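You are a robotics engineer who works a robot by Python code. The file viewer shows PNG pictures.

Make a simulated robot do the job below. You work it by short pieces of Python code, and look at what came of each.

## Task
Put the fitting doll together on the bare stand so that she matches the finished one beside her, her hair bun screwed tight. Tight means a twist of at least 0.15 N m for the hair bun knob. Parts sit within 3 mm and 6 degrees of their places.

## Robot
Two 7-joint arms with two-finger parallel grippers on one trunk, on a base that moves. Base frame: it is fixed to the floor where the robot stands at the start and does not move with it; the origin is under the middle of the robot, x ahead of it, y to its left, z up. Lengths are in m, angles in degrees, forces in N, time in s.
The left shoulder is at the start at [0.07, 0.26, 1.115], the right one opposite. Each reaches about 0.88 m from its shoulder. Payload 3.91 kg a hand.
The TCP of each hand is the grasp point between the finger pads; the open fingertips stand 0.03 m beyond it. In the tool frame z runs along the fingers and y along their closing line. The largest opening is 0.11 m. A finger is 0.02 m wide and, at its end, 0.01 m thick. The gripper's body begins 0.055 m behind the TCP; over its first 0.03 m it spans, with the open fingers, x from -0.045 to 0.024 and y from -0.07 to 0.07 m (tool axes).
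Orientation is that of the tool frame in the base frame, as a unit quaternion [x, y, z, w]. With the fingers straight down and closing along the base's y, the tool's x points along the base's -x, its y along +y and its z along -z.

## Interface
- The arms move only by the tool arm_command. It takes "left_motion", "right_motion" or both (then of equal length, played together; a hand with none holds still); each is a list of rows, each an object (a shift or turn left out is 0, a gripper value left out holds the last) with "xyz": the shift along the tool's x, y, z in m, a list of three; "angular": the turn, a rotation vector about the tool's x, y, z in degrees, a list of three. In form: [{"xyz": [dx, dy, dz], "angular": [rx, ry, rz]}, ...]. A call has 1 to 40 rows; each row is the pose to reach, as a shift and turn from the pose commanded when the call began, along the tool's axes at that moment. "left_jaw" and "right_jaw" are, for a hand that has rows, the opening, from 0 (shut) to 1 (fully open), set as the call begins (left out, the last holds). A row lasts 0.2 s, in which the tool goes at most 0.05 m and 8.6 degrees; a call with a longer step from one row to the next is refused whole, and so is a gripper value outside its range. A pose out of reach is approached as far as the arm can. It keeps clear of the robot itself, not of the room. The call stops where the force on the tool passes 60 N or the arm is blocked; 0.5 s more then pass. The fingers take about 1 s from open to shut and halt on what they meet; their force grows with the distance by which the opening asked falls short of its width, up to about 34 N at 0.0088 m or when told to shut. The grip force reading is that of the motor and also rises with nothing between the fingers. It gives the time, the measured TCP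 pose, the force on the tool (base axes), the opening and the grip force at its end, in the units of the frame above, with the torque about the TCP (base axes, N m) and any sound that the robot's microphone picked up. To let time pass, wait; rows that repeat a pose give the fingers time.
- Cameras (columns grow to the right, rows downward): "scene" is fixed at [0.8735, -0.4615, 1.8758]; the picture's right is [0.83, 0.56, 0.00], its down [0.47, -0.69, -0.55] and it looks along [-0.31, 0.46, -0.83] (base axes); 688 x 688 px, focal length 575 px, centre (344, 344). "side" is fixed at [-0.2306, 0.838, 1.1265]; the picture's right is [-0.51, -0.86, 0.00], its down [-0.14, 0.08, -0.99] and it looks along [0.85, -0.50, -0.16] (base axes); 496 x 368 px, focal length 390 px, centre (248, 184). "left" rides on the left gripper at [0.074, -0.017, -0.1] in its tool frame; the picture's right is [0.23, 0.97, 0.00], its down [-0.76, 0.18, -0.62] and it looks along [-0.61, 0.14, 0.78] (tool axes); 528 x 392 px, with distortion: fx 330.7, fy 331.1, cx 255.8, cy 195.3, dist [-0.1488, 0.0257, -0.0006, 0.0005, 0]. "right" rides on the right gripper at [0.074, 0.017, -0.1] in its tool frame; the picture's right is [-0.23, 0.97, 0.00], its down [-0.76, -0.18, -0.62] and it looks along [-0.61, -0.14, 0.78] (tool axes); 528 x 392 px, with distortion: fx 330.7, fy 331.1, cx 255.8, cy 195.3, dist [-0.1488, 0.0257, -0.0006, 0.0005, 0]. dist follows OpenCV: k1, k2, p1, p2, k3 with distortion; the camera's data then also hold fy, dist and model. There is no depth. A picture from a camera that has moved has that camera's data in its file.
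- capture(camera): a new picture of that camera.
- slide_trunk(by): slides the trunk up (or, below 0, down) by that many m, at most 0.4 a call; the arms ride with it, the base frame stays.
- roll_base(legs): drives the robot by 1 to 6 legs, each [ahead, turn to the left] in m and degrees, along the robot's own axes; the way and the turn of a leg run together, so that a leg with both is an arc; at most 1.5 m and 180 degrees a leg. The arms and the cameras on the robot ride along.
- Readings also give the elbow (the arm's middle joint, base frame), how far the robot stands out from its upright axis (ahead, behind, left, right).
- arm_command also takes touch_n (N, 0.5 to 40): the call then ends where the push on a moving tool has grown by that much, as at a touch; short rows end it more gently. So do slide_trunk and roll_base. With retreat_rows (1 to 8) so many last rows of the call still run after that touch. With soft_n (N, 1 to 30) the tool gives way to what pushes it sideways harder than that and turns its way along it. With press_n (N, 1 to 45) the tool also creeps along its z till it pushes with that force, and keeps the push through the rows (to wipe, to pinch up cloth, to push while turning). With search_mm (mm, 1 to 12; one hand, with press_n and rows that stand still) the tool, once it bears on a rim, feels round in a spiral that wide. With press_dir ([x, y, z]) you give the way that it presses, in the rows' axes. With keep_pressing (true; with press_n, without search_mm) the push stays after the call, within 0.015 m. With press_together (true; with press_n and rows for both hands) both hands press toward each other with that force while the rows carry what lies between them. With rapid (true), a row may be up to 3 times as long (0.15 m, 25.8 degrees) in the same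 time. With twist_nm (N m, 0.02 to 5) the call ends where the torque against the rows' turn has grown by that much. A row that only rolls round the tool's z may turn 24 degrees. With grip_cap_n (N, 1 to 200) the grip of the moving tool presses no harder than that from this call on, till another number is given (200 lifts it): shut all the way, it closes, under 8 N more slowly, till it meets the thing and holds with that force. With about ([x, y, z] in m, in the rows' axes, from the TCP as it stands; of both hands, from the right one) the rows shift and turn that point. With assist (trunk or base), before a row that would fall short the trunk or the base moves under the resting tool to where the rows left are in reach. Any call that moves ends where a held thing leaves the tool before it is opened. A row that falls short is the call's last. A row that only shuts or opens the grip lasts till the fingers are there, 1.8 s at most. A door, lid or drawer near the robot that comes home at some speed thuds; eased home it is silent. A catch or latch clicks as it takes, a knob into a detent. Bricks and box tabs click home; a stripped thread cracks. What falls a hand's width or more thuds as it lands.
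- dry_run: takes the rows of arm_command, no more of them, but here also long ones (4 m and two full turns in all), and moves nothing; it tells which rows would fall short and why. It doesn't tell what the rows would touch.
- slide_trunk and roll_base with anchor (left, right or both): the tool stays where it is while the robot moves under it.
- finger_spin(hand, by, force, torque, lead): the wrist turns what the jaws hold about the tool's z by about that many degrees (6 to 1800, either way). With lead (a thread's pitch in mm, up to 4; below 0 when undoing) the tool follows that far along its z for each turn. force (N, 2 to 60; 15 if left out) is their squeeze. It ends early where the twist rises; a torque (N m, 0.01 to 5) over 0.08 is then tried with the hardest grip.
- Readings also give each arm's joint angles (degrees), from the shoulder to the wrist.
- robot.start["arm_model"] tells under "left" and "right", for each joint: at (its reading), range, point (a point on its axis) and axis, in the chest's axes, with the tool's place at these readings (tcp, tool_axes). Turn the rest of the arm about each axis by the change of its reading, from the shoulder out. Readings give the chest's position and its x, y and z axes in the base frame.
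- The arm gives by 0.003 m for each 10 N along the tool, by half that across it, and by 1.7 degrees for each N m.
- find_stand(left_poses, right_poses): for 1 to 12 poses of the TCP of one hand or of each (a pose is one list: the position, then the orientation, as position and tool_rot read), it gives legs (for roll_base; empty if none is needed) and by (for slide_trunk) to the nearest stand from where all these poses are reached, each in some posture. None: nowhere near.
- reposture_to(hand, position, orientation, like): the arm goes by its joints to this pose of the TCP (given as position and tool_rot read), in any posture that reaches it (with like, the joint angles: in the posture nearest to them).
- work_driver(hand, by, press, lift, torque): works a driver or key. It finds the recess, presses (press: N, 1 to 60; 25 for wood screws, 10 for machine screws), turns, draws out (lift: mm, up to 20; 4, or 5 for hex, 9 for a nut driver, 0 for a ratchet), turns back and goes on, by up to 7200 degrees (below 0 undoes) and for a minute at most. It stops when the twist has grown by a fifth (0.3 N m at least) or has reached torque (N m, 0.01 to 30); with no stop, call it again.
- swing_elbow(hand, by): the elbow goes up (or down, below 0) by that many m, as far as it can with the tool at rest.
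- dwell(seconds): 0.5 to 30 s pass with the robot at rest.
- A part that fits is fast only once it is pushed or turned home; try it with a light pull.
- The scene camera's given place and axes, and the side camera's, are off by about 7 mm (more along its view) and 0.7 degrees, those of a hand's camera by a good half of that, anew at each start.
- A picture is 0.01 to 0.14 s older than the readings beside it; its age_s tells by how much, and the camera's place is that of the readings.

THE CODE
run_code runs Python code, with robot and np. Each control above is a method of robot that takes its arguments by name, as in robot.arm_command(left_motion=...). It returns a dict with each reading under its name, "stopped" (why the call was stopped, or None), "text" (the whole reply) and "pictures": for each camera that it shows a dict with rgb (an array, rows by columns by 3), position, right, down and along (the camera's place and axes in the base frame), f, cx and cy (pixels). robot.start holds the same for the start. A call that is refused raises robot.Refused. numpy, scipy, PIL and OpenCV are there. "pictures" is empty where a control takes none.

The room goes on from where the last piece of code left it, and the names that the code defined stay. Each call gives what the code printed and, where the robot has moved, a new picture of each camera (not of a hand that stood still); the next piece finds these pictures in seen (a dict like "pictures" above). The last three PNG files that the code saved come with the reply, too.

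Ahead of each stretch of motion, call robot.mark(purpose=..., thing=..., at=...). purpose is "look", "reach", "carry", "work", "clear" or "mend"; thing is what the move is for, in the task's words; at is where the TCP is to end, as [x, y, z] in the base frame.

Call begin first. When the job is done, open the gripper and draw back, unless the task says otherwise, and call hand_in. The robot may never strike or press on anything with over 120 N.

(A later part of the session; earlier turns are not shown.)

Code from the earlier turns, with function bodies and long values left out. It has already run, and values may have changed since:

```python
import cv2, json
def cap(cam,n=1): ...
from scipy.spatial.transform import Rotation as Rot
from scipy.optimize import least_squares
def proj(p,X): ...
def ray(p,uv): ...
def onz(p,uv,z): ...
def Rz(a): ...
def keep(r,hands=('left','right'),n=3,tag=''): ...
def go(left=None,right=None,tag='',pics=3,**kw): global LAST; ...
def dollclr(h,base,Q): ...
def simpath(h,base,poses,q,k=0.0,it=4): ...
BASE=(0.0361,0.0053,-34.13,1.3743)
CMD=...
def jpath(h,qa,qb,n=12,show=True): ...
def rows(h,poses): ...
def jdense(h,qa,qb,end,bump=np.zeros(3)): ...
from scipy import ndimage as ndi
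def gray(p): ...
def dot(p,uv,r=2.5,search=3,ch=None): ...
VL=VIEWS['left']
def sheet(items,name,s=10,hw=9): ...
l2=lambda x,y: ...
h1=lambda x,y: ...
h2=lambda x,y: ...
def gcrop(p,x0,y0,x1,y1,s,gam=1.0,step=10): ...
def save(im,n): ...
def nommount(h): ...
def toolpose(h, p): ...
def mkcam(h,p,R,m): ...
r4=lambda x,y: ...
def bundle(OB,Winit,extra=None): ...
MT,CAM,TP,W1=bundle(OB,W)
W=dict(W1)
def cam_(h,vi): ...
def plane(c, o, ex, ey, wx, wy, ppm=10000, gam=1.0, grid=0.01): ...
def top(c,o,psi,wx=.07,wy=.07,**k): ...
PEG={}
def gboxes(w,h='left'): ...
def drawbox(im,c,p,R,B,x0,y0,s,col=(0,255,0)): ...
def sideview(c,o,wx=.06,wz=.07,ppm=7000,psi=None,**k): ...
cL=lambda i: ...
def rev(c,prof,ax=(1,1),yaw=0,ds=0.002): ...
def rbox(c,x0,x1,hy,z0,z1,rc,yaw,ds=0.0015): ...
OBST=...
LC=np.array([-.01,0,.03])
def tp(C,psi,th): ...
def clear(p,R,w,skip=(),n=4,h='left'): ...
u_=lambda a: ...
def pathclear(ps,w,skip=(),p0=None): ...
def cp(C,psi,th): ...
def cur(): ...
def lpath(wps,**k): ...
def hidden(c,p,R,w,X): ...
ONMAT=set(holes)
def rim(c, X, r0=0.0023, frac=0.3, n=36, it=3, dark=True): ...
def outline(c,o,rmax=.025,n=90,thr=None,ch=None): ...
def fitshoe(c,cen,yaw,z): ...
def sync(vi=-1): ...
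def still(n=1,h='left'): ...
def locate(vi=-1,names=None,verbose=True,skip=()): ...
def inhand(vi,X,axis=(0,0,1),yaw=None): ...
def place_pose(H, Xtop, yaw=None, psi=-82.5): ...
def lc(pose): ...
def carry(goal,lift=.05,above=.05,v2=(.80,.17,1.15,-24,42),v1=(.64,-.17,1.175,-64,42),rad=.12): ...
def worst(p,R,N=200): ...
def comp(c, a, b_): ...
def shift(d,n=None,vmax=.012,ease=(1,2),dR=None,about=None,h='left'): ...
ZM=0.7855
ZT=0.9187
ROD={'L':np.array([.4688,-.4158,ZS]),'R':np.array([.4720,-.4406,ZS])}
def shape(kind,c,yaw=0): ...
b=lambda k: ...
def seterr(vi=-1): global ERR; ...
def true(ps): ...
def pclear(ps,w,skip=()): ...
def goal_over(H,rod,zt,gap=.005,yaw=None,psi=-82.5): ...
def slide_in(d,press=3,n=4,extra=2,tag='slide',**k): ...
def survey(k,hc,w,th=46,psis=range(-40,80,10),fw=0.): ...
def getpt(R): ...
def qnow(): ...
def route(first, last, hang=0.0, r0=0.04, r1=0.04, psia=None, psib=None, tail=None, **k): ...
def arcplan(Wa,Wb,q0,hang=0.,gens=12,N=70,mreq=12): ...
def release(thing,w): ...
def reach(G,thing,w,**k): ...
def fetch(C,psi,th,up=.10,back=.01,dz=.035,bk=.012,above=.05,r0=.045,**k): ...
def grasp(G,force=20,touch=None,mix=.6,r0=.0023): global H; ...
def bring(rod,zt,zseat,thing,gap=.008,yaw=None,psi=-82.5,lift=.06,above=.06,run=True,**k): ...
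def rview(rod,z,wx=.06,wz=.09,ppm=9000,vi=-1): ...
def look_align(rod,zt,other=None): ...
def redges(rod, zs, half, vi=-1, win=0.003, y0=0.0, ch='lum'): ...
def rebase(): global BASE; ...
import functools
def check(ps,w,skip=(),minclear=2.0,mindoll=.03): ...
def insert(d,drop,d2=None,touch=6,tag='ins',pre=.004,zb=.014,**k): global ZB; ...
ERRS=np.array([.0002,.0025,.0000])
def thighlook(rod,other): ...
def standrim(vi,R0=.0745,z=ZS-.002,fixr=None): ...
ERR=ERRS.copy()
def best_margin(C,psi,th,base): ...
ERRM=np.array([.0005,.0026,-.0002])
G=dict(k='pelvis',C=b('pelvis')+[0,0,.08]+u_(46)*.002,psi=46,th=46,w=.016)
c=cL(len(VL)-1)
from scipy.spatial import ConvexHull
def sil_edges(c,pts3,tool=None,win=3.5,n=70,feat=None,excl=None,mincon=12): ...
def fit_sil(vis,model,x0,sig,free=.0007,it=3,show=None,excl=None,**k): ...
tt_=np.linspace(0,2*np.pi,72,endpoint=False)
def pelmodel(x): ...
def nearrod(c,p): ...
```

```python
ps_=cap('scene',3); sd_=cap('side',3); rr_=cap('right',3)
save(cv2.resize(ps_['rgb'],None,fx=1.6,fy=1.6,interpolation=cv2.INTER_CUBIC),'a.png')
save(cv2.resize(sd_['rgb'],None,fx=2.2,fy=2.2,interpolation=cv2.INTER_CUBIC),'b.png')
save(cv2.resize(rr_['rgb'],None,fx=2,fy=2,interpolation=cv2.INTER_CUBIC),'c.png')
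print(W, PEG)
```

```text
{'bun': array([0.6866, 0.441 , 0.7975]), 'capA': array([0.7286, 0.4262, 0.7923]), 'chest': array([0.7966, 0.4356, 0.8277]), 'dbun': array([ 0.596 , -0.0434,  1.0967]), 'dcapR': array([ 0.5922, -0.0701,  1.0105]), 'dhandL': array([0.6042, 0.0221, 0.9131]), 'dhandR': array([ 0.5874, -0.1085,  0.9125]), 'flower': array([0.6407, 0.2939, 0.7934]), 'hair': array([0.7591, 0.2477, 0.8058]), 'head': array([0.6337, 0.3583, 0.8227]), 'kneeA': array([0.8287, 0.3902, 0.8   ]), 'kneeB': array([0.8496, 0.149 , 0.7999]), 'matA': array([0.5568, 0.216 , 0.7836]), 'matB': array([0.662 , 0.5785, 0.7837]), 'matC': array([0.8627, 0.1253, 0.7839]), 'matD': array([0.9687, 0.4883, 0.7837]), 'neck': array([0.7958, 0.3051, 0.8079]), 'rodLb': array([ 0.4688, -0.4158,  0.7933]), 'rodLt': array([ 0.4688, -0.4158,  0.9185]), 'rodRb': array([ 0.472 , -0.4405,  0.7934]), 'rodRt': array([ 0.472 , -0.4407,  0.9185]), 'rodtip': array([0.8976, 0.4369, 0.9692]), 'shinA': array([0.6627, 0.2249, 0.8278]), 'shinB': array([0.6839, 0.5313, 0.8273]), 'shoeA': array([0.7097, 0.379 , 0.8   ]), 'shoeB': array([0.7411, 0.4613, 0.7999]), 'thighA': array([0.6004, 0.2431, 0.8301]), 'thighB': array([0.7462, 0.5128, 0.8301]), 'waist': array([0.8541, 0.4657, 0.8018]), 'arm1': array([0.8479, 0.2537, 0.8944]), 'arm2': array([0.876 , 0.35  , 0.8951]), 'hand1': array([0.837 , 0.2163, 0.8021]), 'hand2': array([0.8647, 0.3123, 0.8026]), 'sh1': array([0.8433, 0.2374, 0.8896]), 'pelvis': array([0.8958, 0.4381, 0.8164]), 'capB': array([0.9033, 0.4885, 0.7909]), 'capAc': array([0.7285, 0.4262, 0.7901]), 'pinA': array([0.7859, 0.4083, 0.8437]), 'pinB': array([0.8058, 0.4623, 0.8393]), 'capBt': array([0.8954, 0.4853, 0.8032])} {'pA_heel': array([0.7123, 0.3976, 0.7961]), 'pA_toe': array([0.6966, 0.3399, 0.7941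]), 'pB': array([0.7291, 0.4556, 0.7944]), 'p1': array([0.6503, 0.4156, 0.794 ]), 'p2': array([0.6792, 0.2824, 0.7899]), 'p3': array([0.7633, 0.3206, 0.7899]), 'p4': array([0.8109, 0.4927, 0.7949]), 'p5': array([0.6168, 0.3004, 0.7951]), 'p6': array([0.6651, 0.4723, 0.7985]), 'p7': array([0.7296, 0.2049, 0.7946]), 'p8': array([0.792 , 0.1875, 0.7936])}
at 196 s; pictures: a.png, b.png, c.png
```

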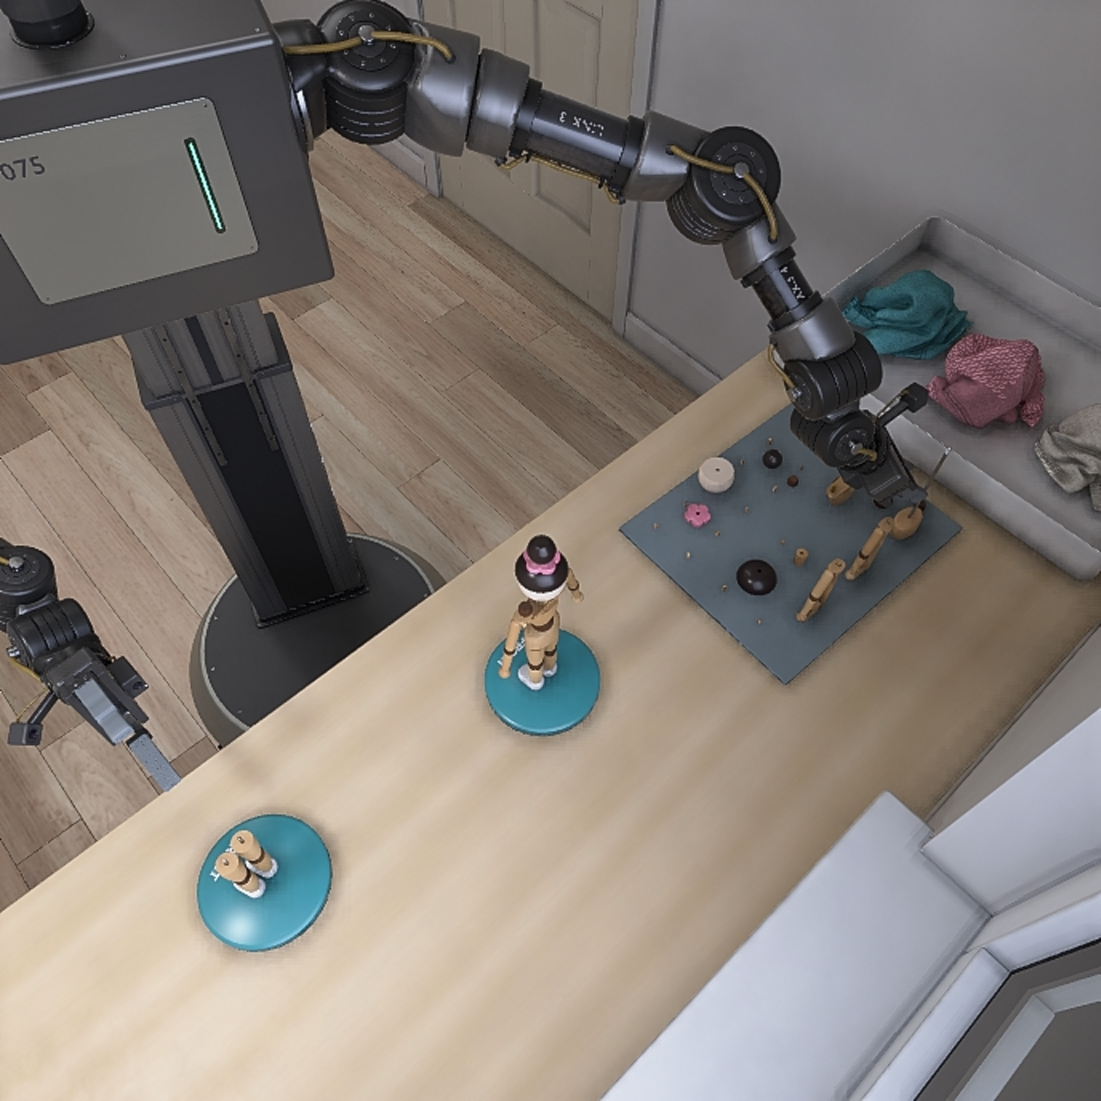

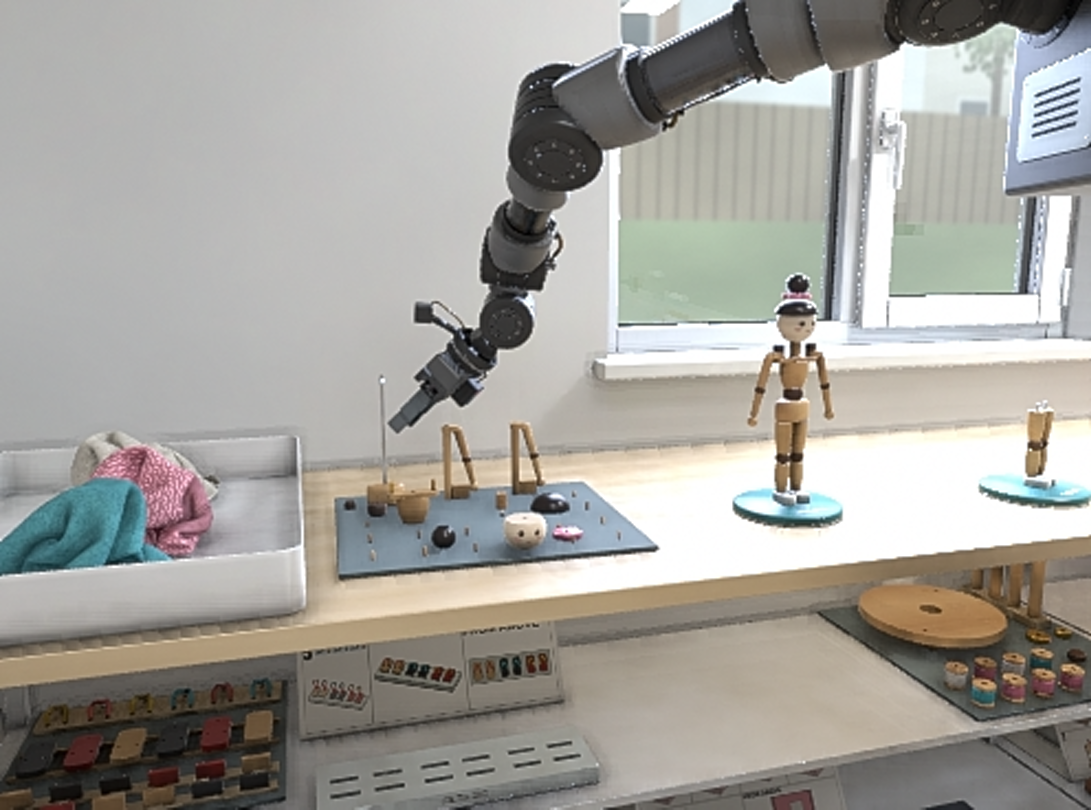

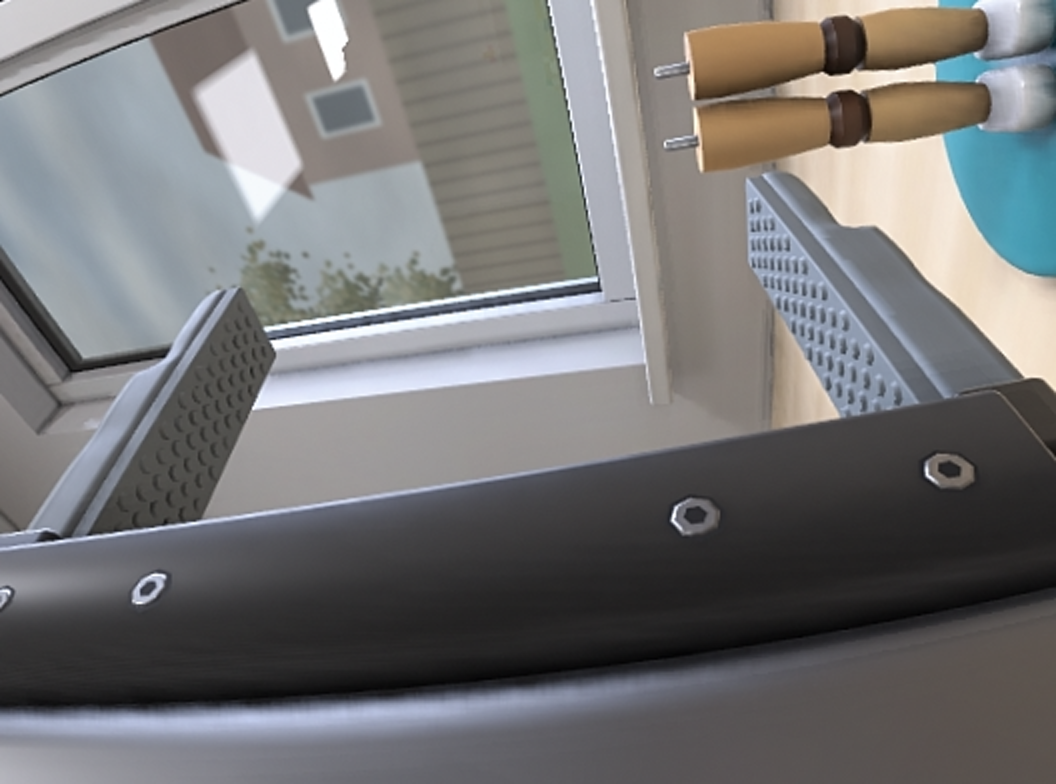

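```python
c=cam_('left',58)
im=cv2.resize(VL[58]['rgb'][0:200,180:380],None,fx=5,fy=5,interpolation=cv2.INTER_CUBIC)
for xy,col in (((0.8973,0.4398),(0,255,0)),((0.8983,0.4390),(255,0,0))):
    for z in (0.814,0.85,0.88,0.91,0.94,0.969):
        uv=proj(c,[xy[0],xy[1],z])[0]; cv2.drawMarker(im,tuple(((uv-[180,0]+.5)*5).astype(int)),col,cv2.MARKER_CROSS,9,1)
save(im,'a.png')
print(('left',58) in CAM, toolpose('left',VL[58])[0], CMD['left'][0], ONMAT, list(OBST))
C=np.array([0.8973,0.4398,ZM+.08])+u_(46)*.002
print(clear(*tp(C,46,46),.016,n=6))
print(gboxes(.016,'left'))
```

```text
True [0.863  0.4059 0.9241] [0.8622 0.4013 0.9237] {'chest', 'hair', 'flower', 'head', 'waist', 'neck'} ['chest', 'pelvis', 'capA', 'capB', 'waist', 'neck', 'head', 'hair', 'flower', 'bun', 'pA_heel', 'pA_toe', 'pB', 'p1', 'p2', 'p3', 'p4', 'p5', 'p6', 'p7', 'p8', 'arm1', 'post1', 'arm2', 'post2', 'tray', 'rodL', 'rodR', 'doll', 'S_shoeL', 'S_shoeR', 'S_shinR', 'S_shinL', 'S_kneeR', 'S_kneeL', 'S_thighR', 'S_thighL']
[(6.0, 'pelvis', 5), (19.5, 'arm2', 0), (25.8, 'post2', 0), (68.6, 'waist', 2), (70.7, 'chest', 1), (77.0, 'capB', 2)]
[((-0.024, -0.056, -0.1), (0.024, 0.056, -0.055)), ((-0.045, -0.019, -0.1), (-0.024, 0.019, -0.062)), ((-0.01, -0.018000000000000002, 0), (0.01, -0.008, 0.03)), ((-0.01, -0.023, -0.045), (0.01, -0.008, 0)), ((-0.01, -0.024, -0.062), (0.01, -0.008, -0.045)), ((-0.01, 0.008, 0), (0.01, 0.018000000000000002, 0.03)), ((-0.01, 0.008, -0.045), (0.01, 0.023, 0)), ((-0.01, 0.008, -0.062), (0.01, 0.024, -0.045)), ((0.06, -0.0385, -0.13), (0.097, -0.0025000000000000022, -0.094)), ((-0.036, -0.036, -0.15), (0.036, 0.036, -0.1))]
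at 196 s; pictures: a.png
```

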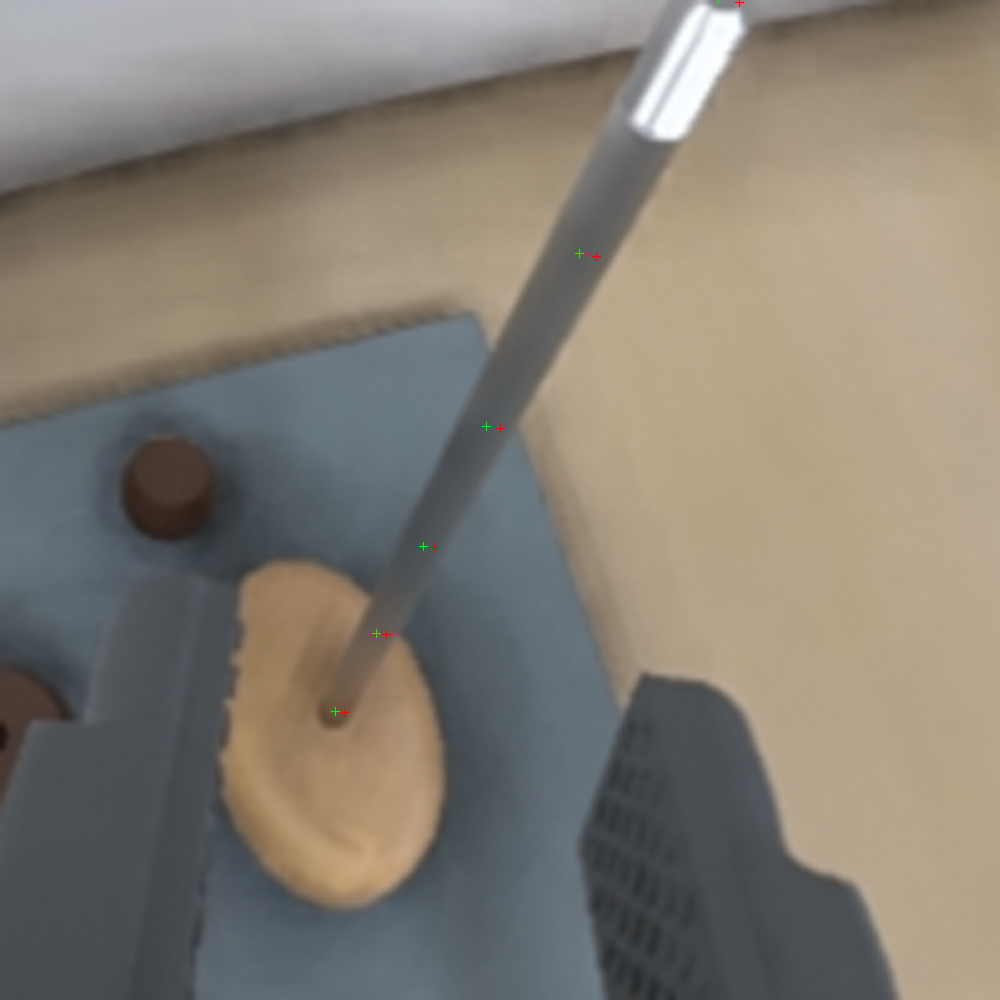

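```python
W['pelvis']=np.array([0.8973,0.4398,0.814])
G['C']=b('pelvis')+[0,0,.08]+u_(46)*.002
e=.6*ERR+.4*ERRM; C=G['C']; c0=cur()
ps=lpath([cp(C-e+(c0[0]-C+e)*[.25,.25,.4],46,46),cp(C-e,46,46)],rad=.012,vmax=.012,ease=(1.5,3))
print(len(ps),pclear(ps,.016,skip=('pelvis',)))
robot.mark(purpose='reach',thing='pelvis',at=[float(x) for x in tp(C,46,46)[0]])
r=go(ps,tag='atpelvis',pics=3,left_jaw=.016/.11); locate()
vi=len(VL)-1; c=cam_('left',vi)
im=cv2.resize(VL[vi]['rgb'][0:260,160:400],None,fx=4,fy=4,interpolation=cv2.INTER_CUBIC)
for z in (0.814,0.85,0.88,0.91,0.94,0.969):
    uv=proj(c,[.8973,.4398,z])[0]; cv2.drawMarker(im,tuple(((uv-[160,0]+.5)*4).astype(int)),(0,255,0),cv2.MARKER_CROSS,9,1)
p,R=TP['left',vi]; print('rod in tool',R.T@(np.array([.8973,.4398,.88])-p))
for X in ([-.01,0,.03],[.01,0,.03],[.01,0,0.0]):
    uv=proj(c,p+R@X)[0]; cv2.drawMarker(im,tuple(((uv-[160,0]+.5)*4).astype(int)),(255,0,0),cv2.MARKER_CROSS,9,1)
save(im,'a.png')
```

```text
6 [((19.8, 0), 'arm2'), ((26.1, 0), 'post2'), ((68.8, 2), 'waist'), ((70.7, 1), 'chest')]
t 198.3 stopped None
left pos [0.8884, 0.4291, 0.8942] -cmd mm [0.6 2.2 0.8] rot err [-0.02 -0.18 -0.01] F [1.2, 0.6, 0.5] T [-0.02, -0.01, 0.01] grip 0.0161 0.1 j [55.1, 54.1, -99.3, 31.9, -32.4, -23.5, -24.4]
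  >> left joints allow a turn about the tool's z of: [180.0, -360.0]
view 59 shift [-0.2 -1.2 -0.1] [-0.01  0.    0.  ] true-cmd [0.7 2.2 0.3] [-0.07 -0.17 -0.13] {'waist': [0.0, 0.1]}
rod in tool [-0.0003 -0.0012  0.0195]
at 198 s; pictures: scene, left, side, a.png
```

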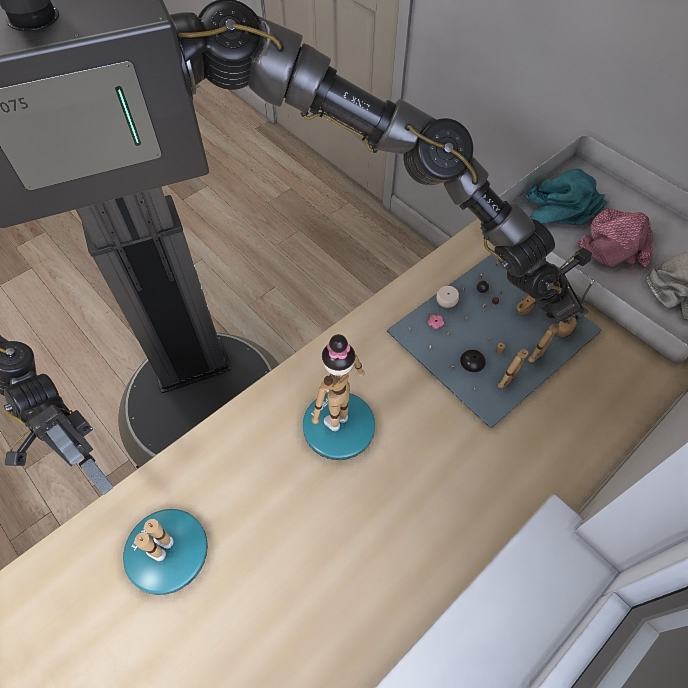

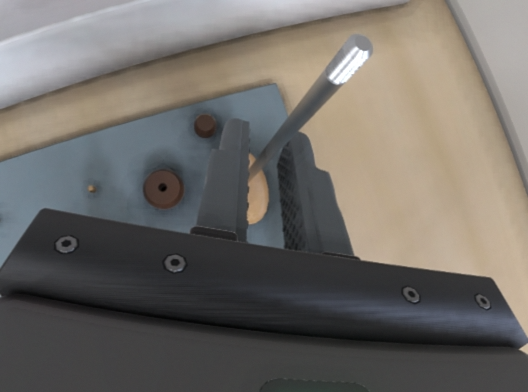

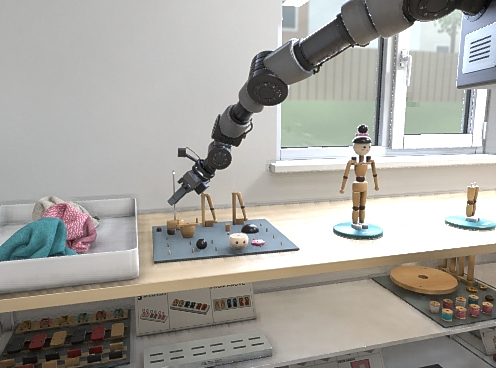

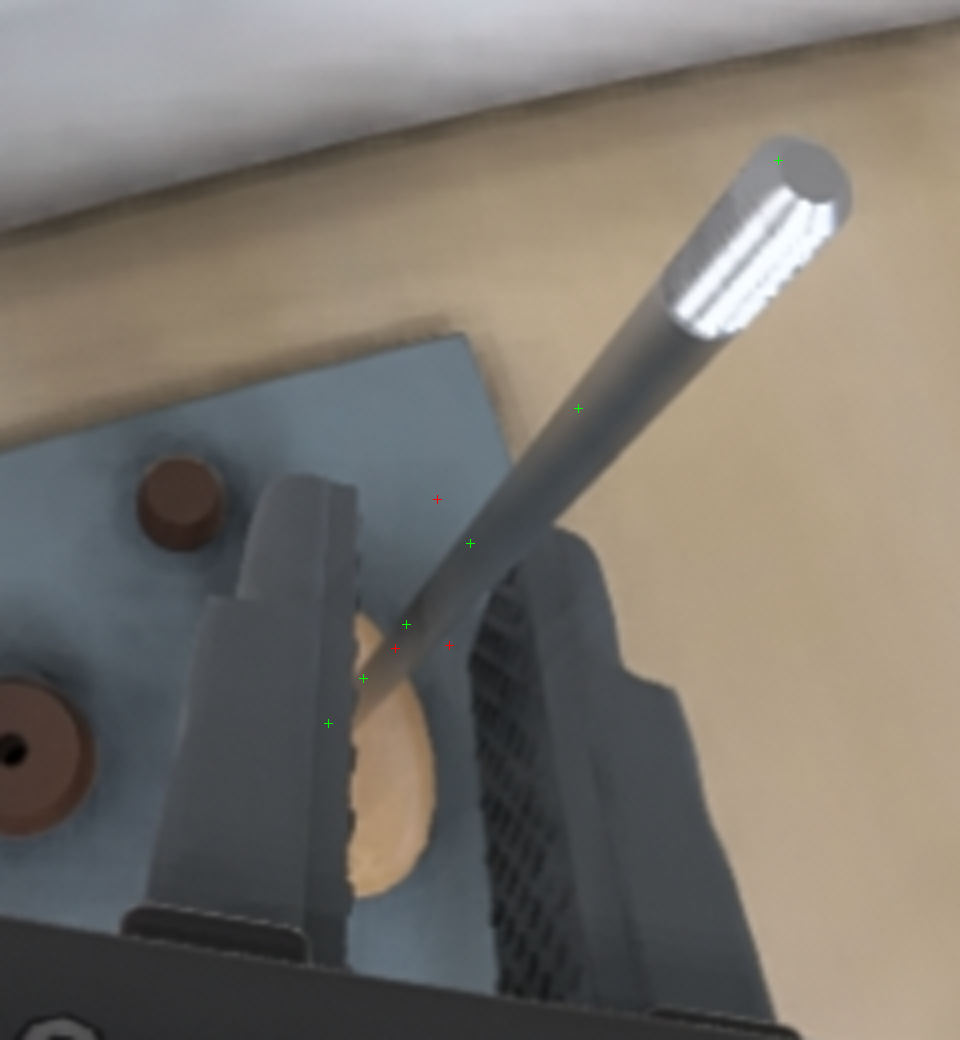

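```python
r=go(still(),tag='grippelvis',left_jaw=0,grip_cap_n=30,pics=4); locate(); seterr()
vi=len(VL)-1; c=cam_('left',vi)
im=cv2.resize(VL[vi]['rgb'][0:260,160:400],None,fx=4,fy=4,interpolation=cv2.INTER_CUBIC)
p,R=TP['left',vi]
for X in ([-.01,0,.03],[.01,0,.03],[.01,0,0.0]):
    uv=proj(c,p+R@X)[0]; cv2.drawMarker(im,tuple(((uv-[160,0]+.5)*4).astype(int)),(255,0,0),cv2.MARKER_CROSS,9,1)
save(im,'a.png')
```

```text
t 199.0 stopped None
left pos [0.8885, 0.4293, 0.8938] -cmd mm [0.7 2.4 0.4] rot err [-0.02 -0.06 -0.08] F [-0.9, -1.2, 0.4] T [0.04, 0.0, -0.03] grip 0.0041 34.2 j [55.0, 53.8, -99.3, 31.3, -32.4, -23.2, -24.5]
  >> left joints allow a turn about the tool's z of: [180.0, -360.0]
view 60 shift [-0.2 -1.2 -0.1] [-0.01  0.    0.  ] true-cmd [ 0.8  2.4 -0.1] [-0.05 -0.08 -0.11] {'waist': [0.0, 0.1]}
at 199 s; pictures: scene, left, side, a.png
```

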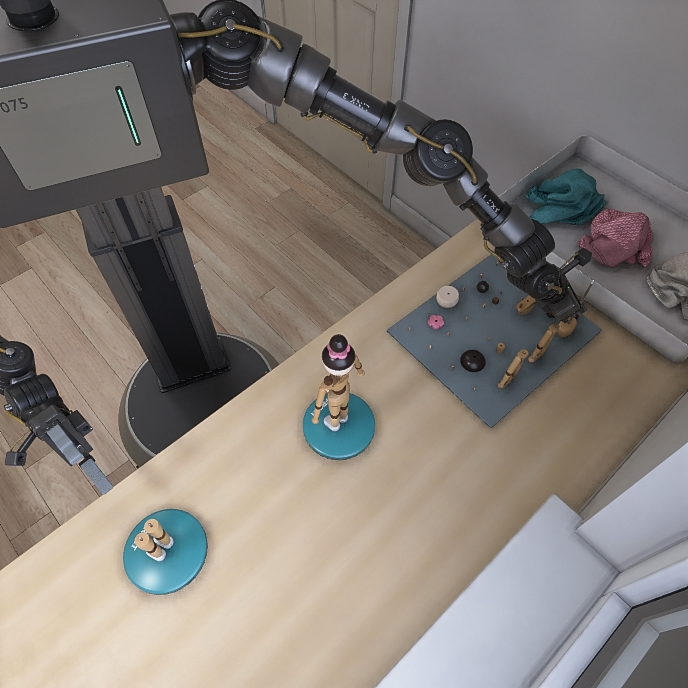

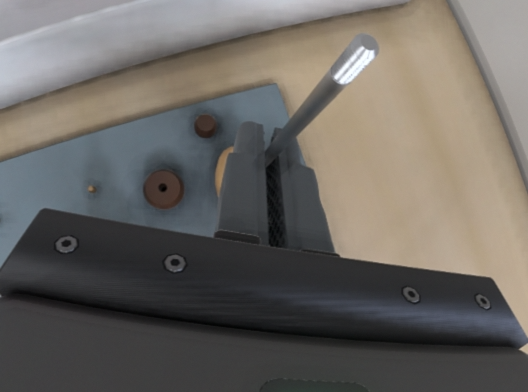

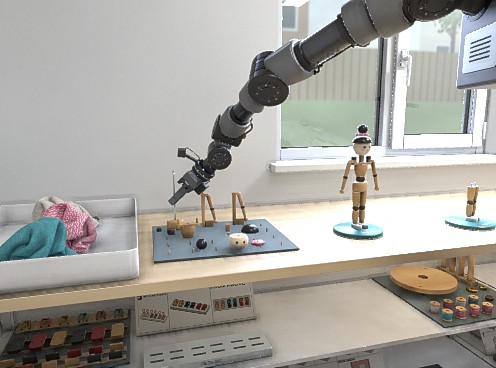

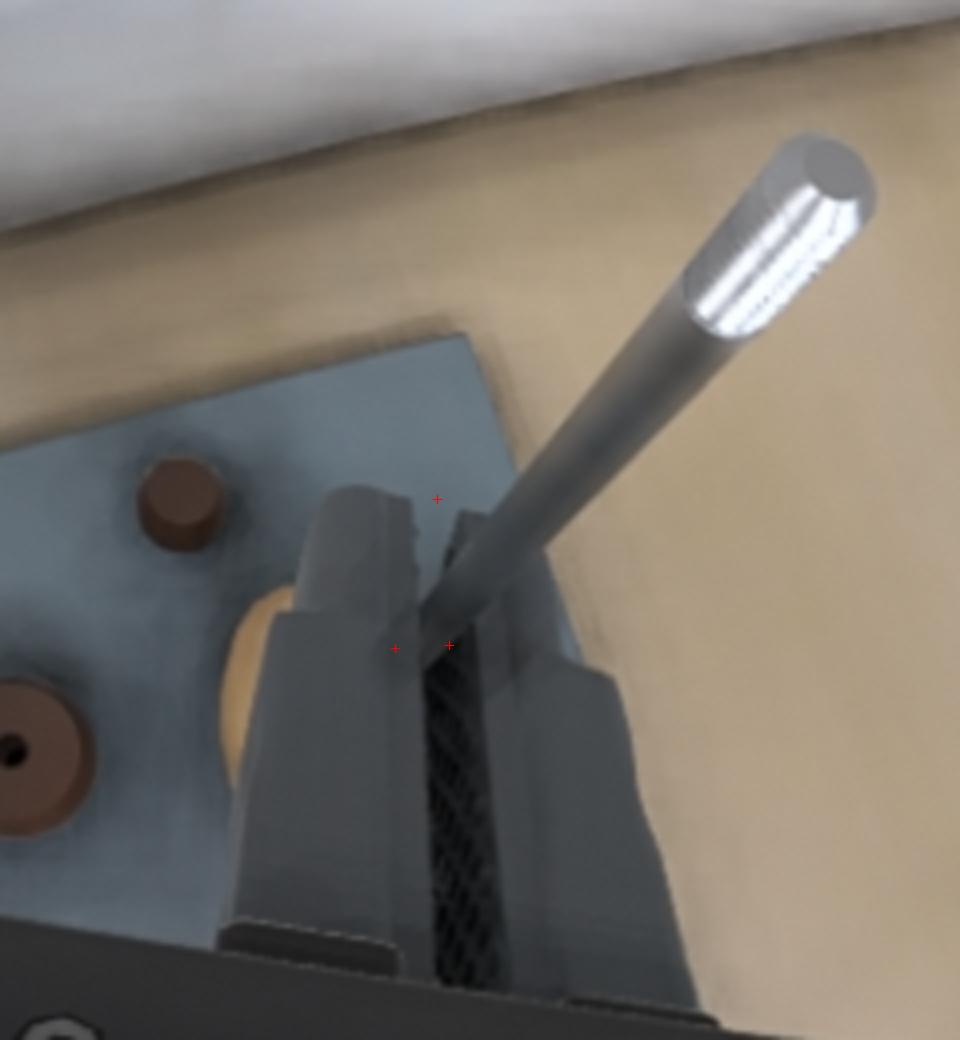

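```python
c58=cam_('left',58)
z=dot(VL[58],proj(c58,W['waist'])[0],r=.0022*330/((W['waist']-c58['position'])@c58['along']),search=5); Xw=onz(c58,z[:2],W['waist'][2]); print('waist in 58',Xw,(Xw-W['waist'])*1000)
def rodfit(vi,p0,d0,ss,r0=.002):
    # edges of a rod in a hand picture; returns rays (tool-independent) of its middle and its angular half width
    c=cam_('left',vi); im=c['rgbf']; out=[]
    for s in ss:
        X=p0+d0*s; v=X-c['position']; n=np.cross(d0,v); n/=np.linalg.norm(n); e=[]
        for sg in (-1,1):
            t=sg*r0+np.linspace(-.0016,.0016,81); uv=proj(c,X+t[:,None]*n)
            I=np.array([ndi.map_coordinates(im[...,j],[uv[:,1],uv[:,0]],order=3,mode='nearest') for j in range(3)])
            g=np.linalg.norm(ndi.gaussian_filter1d(I,2,axis=1,order=1),axis=0); j=g.argmax(); sel=(np.abs(np.arange(81)-j)<10)&(g>.5*g[j]); e.append((t[sel]*g[sel]).sum()/g[sel].sum())
        out.append([s,(e[0]+e[1])/2*1000,(e[1]-e[0])*1000])
    return np.array(out)
p,R=TP['left',60]
X=np.array([.8973,.4398,.88]); xt=R.T@(X-p); xt[1]=0; X=p+R@xt; print(X)
print(rodfit(60,np.array([X[0],X[1],0]),np.array([0,0,1.]),np.arange(.915,.968,.005)).round(2))
print(rodfit(59,np.array([X[0],X[1],0]),np.array([0,0,1.]),np.arange(.865,.968,.01)).round(2))
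print(rodfit(58,np.array([.8973,.4398,0]),np.array([0,0,1.]),np.arange(.825,.968,.01)).round(2))
```

```text
waist in 58 [0.8542 0.4669 0.8018] [0.0336 1.1892 0.    ]
[0.8981 0.439  0.88  ]
[[ 0.92 -0.42  5.56]
 [ 0.92 -1.04  4.81]
 [ 0.92 -1.04  4.81]
 [ 0.93 -1.05  4.82]
 [ 0.94 -1.04  4.81]
 [ 0.94 -1.06  4.81]
 [ 0.94 -1.06  4.81]
 [ 0.95 -1.04  4.84]
 [ 0.96 -0.39  3.5 ]
 [ 0.96 -0.2   3.19]
 [ 0.97 -1.    4.8 ]]
[[ 0.86 -0.34  4.76]
 [ 0.88 -0.12  6.09]
 [ 0.88 -0.57  5.21]
 [ 0.9  -0.53  5.15]
 [ 0.9  -0.52  5.16]
 [ 0.92 -0.57  5.18]
 [ 0.92 -0.47  5.1 ]
 [ 0.94 -0.52  5.12]
 [ 0.94 -0.52  5.09]
 [ 0.96 -0.88  2.93]
 [ 0.97 -1.27  3.57]]
[[ 0.82  0.11  4.86]
 [ 0.84  0.16  4.88]
 [ 0.84  0.12  4.87]
 [ 0.86 -0.02  5.08]
 [ 0.86  0.03  5.24]
 [ 0.88  0.28  4.4 ]
 [ 0.88  0.33  4.61]
 [ 0.9   0.2   4.65]
 [ 0.9   0.2   4.79]
 [ 0.92  0.17  4.91]
 [ 0.92  0.12  5.  ]
 [ 0.94  0.12  4.88]
 [ 0.94  0.11  4.98]
 [ 0.96  0.25  5.02]
 [ 0.97 -0.54  3.4 ]]
at 199 s; pictures: none, as the robot has not moved
```

```python
def rodpose(vi,xy,zs,r0=.00245,it=3):
    c=cam_('left',vi); xy=np.array(xy,float)
    for _ in range(it):
        o=rodfit(vi,np.r_[xy,0],np.array([0,0,1.]),zs,r0=r0); v=np.r_[xy-c['position'][:2],0]; D=np.linalg.norm(v); n=np.cross([0,0,1],v)/D
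        xy=xy+n[:2]*np.median(o[:,1])/1000
    return xy,np.median(o[:,2]),D,np.polyfit(o[:,0],o[:,1],1)[0]*.0573,o
for vi,zs in ((58,np.arange(.90,.95,.004)),(59,np.arange(.89,.95,.004)),(60,np.arange(.922,.952,.003))):
    xy,w_,D,sl,o=rodpose(vi,(.8978,.4388),zs); p,R=TP['left',vi]; print(vi,xy,'width',round(w_,3),'dist',D,'slope deg',round(sl,2),'in tool',(R.T@(np.r_[xy,.88]-p)*1000).round(2),o[:,2].round(2))
```

```text
58 [0.8972 0.4399] width 4.901 dist 0.07519675362640514 slope deg -0.07 in tool [ 1.81  0.62 65.34] [4.71 4.81 4.86 5.49 4.9  4.91 4.97 4.94 4.94 4.9  4.89 4.95 4.82]
59 [0.8979 0.4384] width 5.102 dist 0.04292501387922232 slope deg 0.38 in tool [-0.69  0.19 19.06] [5.24 6.5  6.07 5.55 5.1  5.16 5.16 5.24 4.7  5.06 5.02 5.07 5.07 5.04 5.06]
60 [0.8981 0.4378] width 4.97 dist 0.04257066743318354 slope deg -0.07 in tool [-0.77  0.81 18.36] [4.95 4.96 4.94 4.97 4.97 4.97 4.98 4.97 5.   5.01]
at 199 s; pictures: none, as the robot has not moved
```

```python
from scipy.spatial import cKDTree
vi=60; X=np.array([.8980,.4377,.814]); H=inhand(vi,X,yaw=74.1); H['len']=.814-ZM; H['k']='pelvis'; H['w']=.005
p,R=TP['left',vi]; H['pts']=(OBST['pelvis']-[OBST['pelvis'][:,0].mean(),OBST['pelvis'][:,1].mean(),0]+[X[0],X[1],0]-p)@R
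print(H['top'],len(H['pts']),np.ptp(OBST['pelvis'],axis=0)); PELV=OBST.pop('pelvis')
def heldclear(ps,skip=()):
    out={}; ps=[CMD['left']]+list(ps); T={k:cKDTree(v) for k,v in OBST.items() if k not in skip}; P_=H['pts'][::max(1,len(H['pts'])//400)]
    for (a,Ra),(b_,Rb) in zip(ps[:-1],ps[1:]):
        n=max(1,int(np.linalg.norm(b_-a)/.012))
        for u in np.arange(1,n+1)/n:
            Q=a+(b_-a)*u+ERRS+P_@(Ra@Rot.from_rotvec(Rot.from_matrix(Ra.T@Rb).as_rotvec()*u).as_matrix()).T
            for k,t in T.items(): out[k]=min(out.get(k,1e9),t.query(Q,distance_upper_bound=.06)[0].min()*1000)
    return sorted([(round(v,1),k) for k,v in out.items()])[:6]
def bring(rod,zt,zseat,thing,gap=.008,yaw=None,psi=-82.5,lift=.06,above=.06,run=True,r0=None,r1=None,**k):
    global PS,SEAT
    goal=goal_over(H,rod,zt,gap,yaw,psi); SEAT=seat=place_pose(H,[rod[0],rod[1],zseat+H['len']],yaw,psi); print('seat',clear(*seat,H['w']+.006))
    c0=cur(); g=lc(goal); hang=max(0,c0[0][2]-ZM) if 'hang' not in H else H['hang']
    PS=ps=route([(c0[0]+[0,0,lift],c0[1])],[(g[0]+[0,0,above],g[1]),g],hang=hang,r0=r0 or lift*.5,r1=r1 or above*.55,**k)
    if 'pts' in H: print('held',heldclear(ps))
    if not check(ps,H['w']) or not run: print('NOT RUN'); return False
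    return carry_go(thing)
def carry_go(thing,**k):
    robot.mark(purpose='carry',thing=thing,at=[float(x) for x in SEAT[0]])
    r=go(PS,tag='over',pics=4,**k); keep(r,['right'],3,'over'); return not r['stopped']
MID=.5*(ROD['L']+ROD['R'])
bring(MID,ZT,.907,'pelvis',gap=.008,yaw=277.5,lift=.14,r0=.08,above=.07,run=False)
Q,E=simpath('left',BASE,PS+[(SEAT[0]-ERRS,SEAT[1])],qnow()); print(np.degrees(Q[-3:]).round(),dollclr('left',BASE,Q).round(3),getpt(SEAT[1]))
```

```text
[-0.0484  0.0007  0.0641] 2212 [0.0372 0.049  0.184 ]
seat [(68.4, 'rodR', 2), (69.0, 'rodL', 5), (78.7, 'S_thighL', 5), (78.7, 'S_thighR', 2)]
arc [  0.75   0.04   1.17 -24.74  46.02   0.63  -0.2    1.17 -74.56  47.26] cost 1.16 pen 0.0
held [(np.float64(13.3), 'rodL'), (np.float64(13.3), 'rodR'), (np.float64(18.6), 'S_thighL'), (np.float64(18.6), 'S_thighR'), (np.float64(19.7), 'capB'), (np.float64(20.6), 'waist')]
31 rows; margin 17.0 err 0.0 doll: arm 0.095 hand 96.7 end [  75.    7.  -94.   71.  -35.    1. -108.] [((29.2, 1), 'arm2'), ((35.1, 1), 'post2'), ((81.1, 1), 'chest'), ((81.5, 2), 'waist')] every row is in reach
NOT RUN
[[  75.    7.  -94.   72.  -35.    1. -107.]
 [  75.    7.  -94.   71.  -35.    1. -108.]
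 [  73.    7.  -95.   69.  -33.    1. -109.]] [0.292 0.31  0.328 0.333 0.318 0.305 0.281 0.26  0.244 0.231 0.22  0.205 0.192 0.183 0.171 0.161 0.152 0.144 0.138 0.135 0.135 0.141 0.152 0.16  0.153 0.146
 0.14  0.123 0.107 0.098 0.095 0.084] (np.float64(-110.7116867031233), np.float64(46.02033047495572))
at 199 s; pictures: scene, side
```

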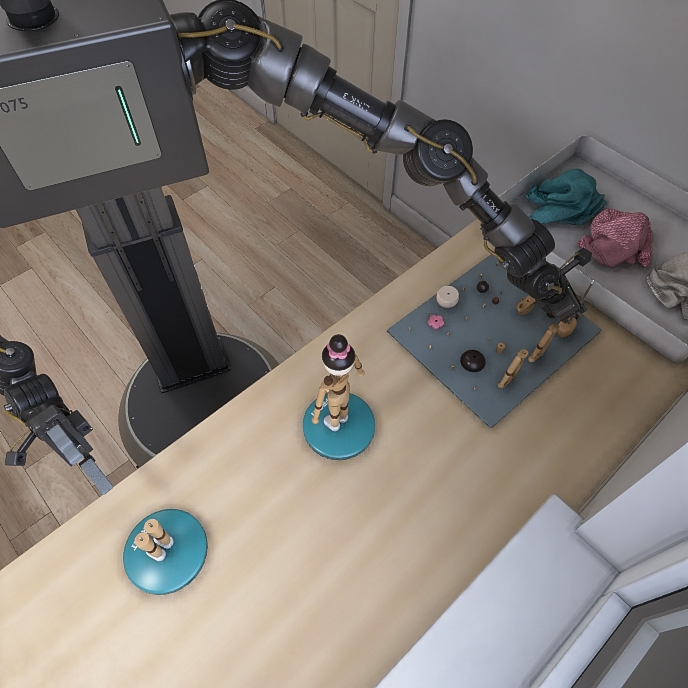

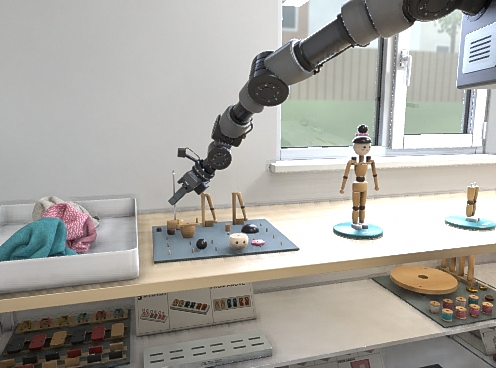

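```python
hc_=heldclear(PS,skip=('rodL','rodR','S_thighL','S_thighR','capB','waist')); print(hc_)
if hc_[0][0]>20:
    carry_go('pelvis')
    vi=len(VL)-1; p,R=toolpose('left',VL[-1]); print('bottom-rod by readings',((p+R@(H['top']-H['axis']*H['len'])-[MID[0],MID[1],ZT])*1000).round(1),'axis',R@H['axis'])
    save(rview(MID,ZT+.03,.09,.13,8000),'b.png')
    print(standrim(vi,fixr=.0748))
    save(cv2.resize(VL[vi]['rgb'],None,fx=2,fy=2,interpolation=cv2.INTER_CUBIC),'a.png')
```

```text
[(np.float64(40.5), 'arm2'), (np.float64(45.8), 'post2'), (np.float64(53.2), 'doll'), (1000000000.0, 'S_kneeL'), (1000000000.0, 'S_kneeR'), (1000000000.0, 'S_shinL')]
t 205.6 stopped None
left pos [0.4756, -0.4167, 1.0338] -cmd mm [ 0.2  2.6 -0.7] rot err [ 0.01  0.14 -0.  ] F [0.3, 0.3, -1.1] T [0.01, 0.0, 0.04] grip 0.0037 34.1 j [75.5, 7.6, -95.0, 72.0, -34.2, 1.0, -106.9]
  >> left joints allow a turn about the tool's z of: [100.0, -330.0]
bottom-rod by readings [0.3 0.3 7.5] axis [0.003  0.0012 1.    ]
(array([-0.15,  0.53]), np.float64(74.79), 35, np.float64(0.07))
at 206 s; pictures: scene, left, side, b.png, a.png
```

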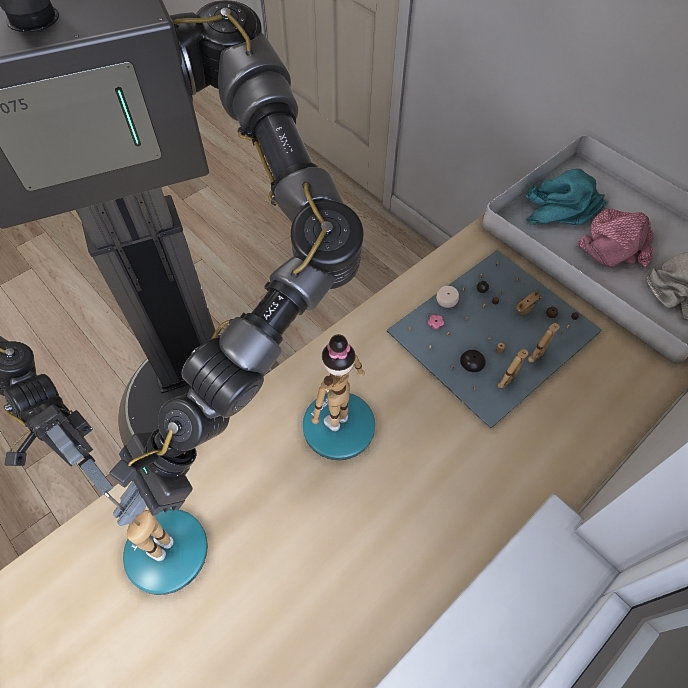

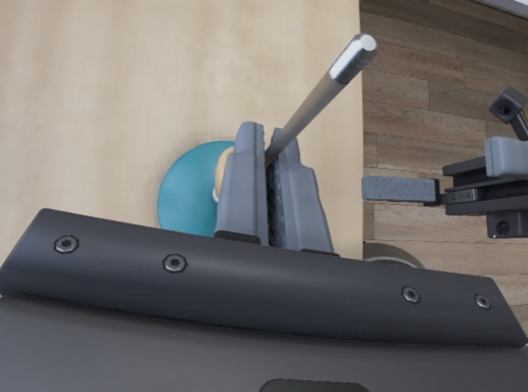

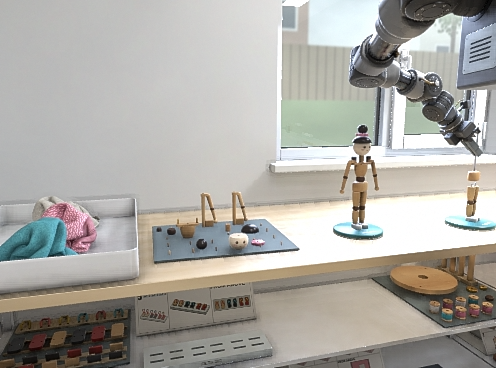

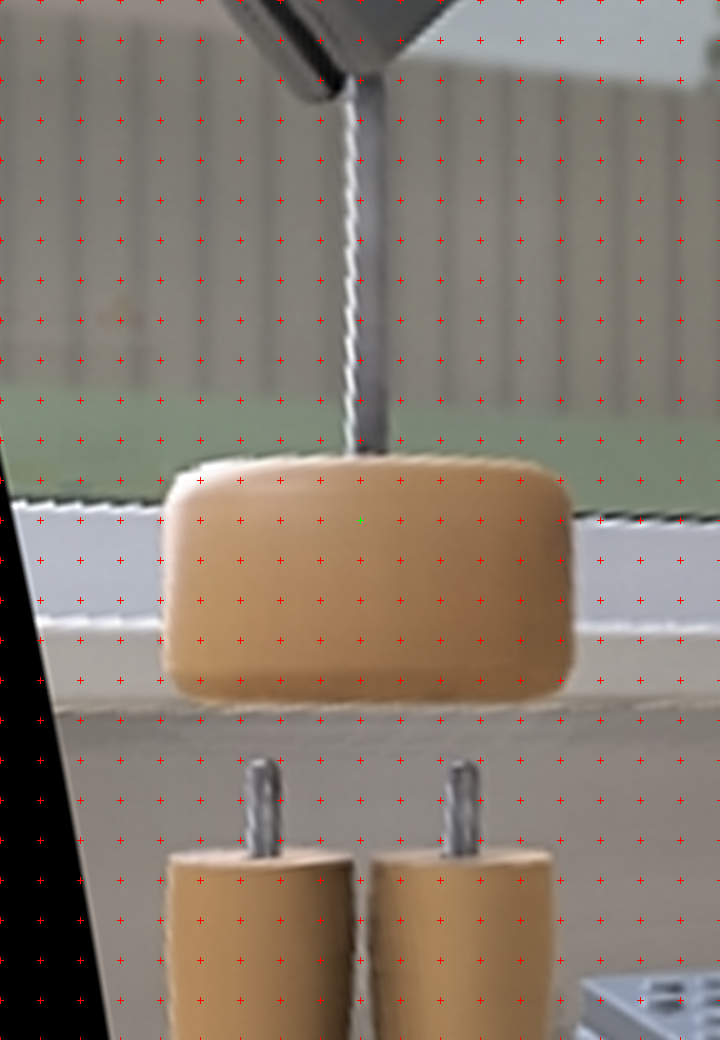

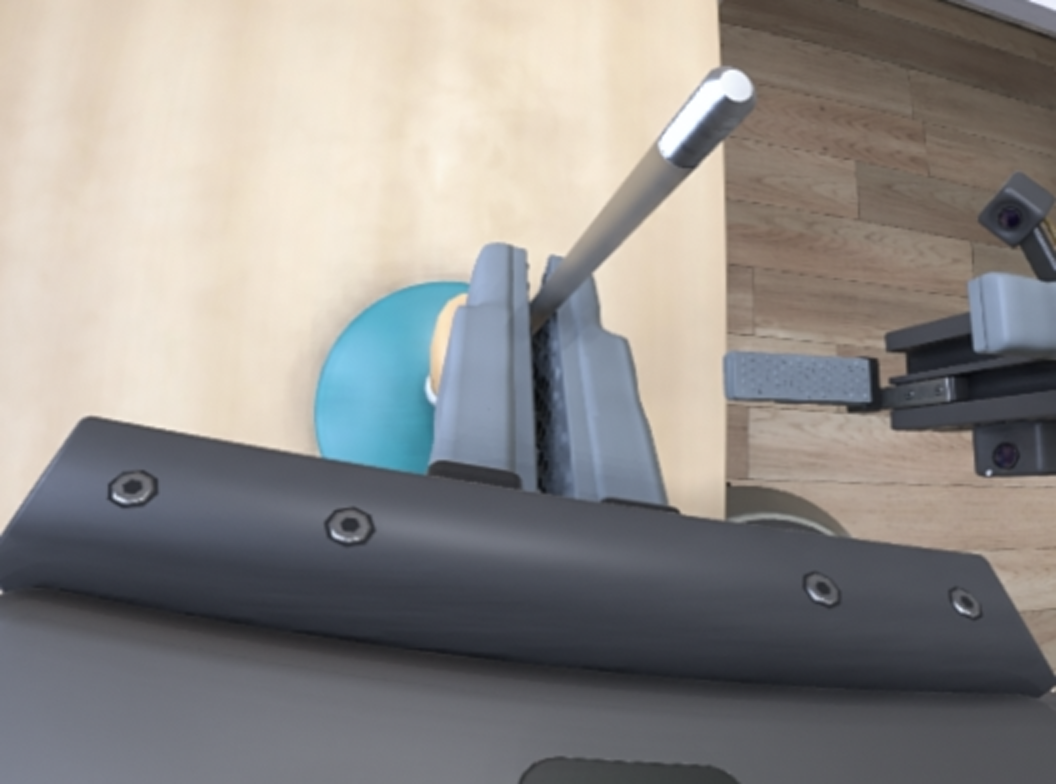

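```python
print(redges(MID,[.934,.94,.946],.0255).round(2)); print(redges(MID,[.965,.98,.995],.0025,win=.0018).round(2))
print(redges(MID,[.911,.915],.002,win=.0015,y0=.0125).round(2),redges(MID,[.911,.915],.002,win=.0015,y0=-.0125).round(2))
d=-.0006*u_(97.5)-.0003*u_(7.5)
r=insert(d,.0205,touch=6,pre=.003)
save(rview(MID,ZT+.02,.09,.11,8000),'b.png')
```

```text
[[ 0.93  0.97 51.54]
 [ 0.94  1.57 50.19]
 [ 0.95  0.88 51.22]]
[[0.96 0.94 5.1 ]
 [0.98 0.87 4.72]
 [1.   0.28 3.66]]
[[ 0.91 13.16  3.42]
 [ 0.92 13.2   3.35]] [[  0.91 -11.58   3.32]
 [  0.92 -12.19   2.14]]
t 207.5 stopped None
left pos [0.4749, -0.4178, 1.0161] -cmd mm [-0.3  2.1  2.1] rot err [-0.23  0.03  0.05] F [-2.2, 0.4, 2.1] T [0.03, 0.01, -0.01] grip 0.0037 34.2 j [73.7, 6.9, -95.9, 69.7, -32.5, 1.6, -108.7]
  >> left joints allow a turn about the tool's z of: [100.0, -330.0] | heard: snap
top [ 0.4696 -0.429   0.9366] bottom z 0.9081 axis [0.0008 0.0041 1.    ]
yaw 277.4550656602207
at 208 s; pictures: scene, left, side, b.png
```

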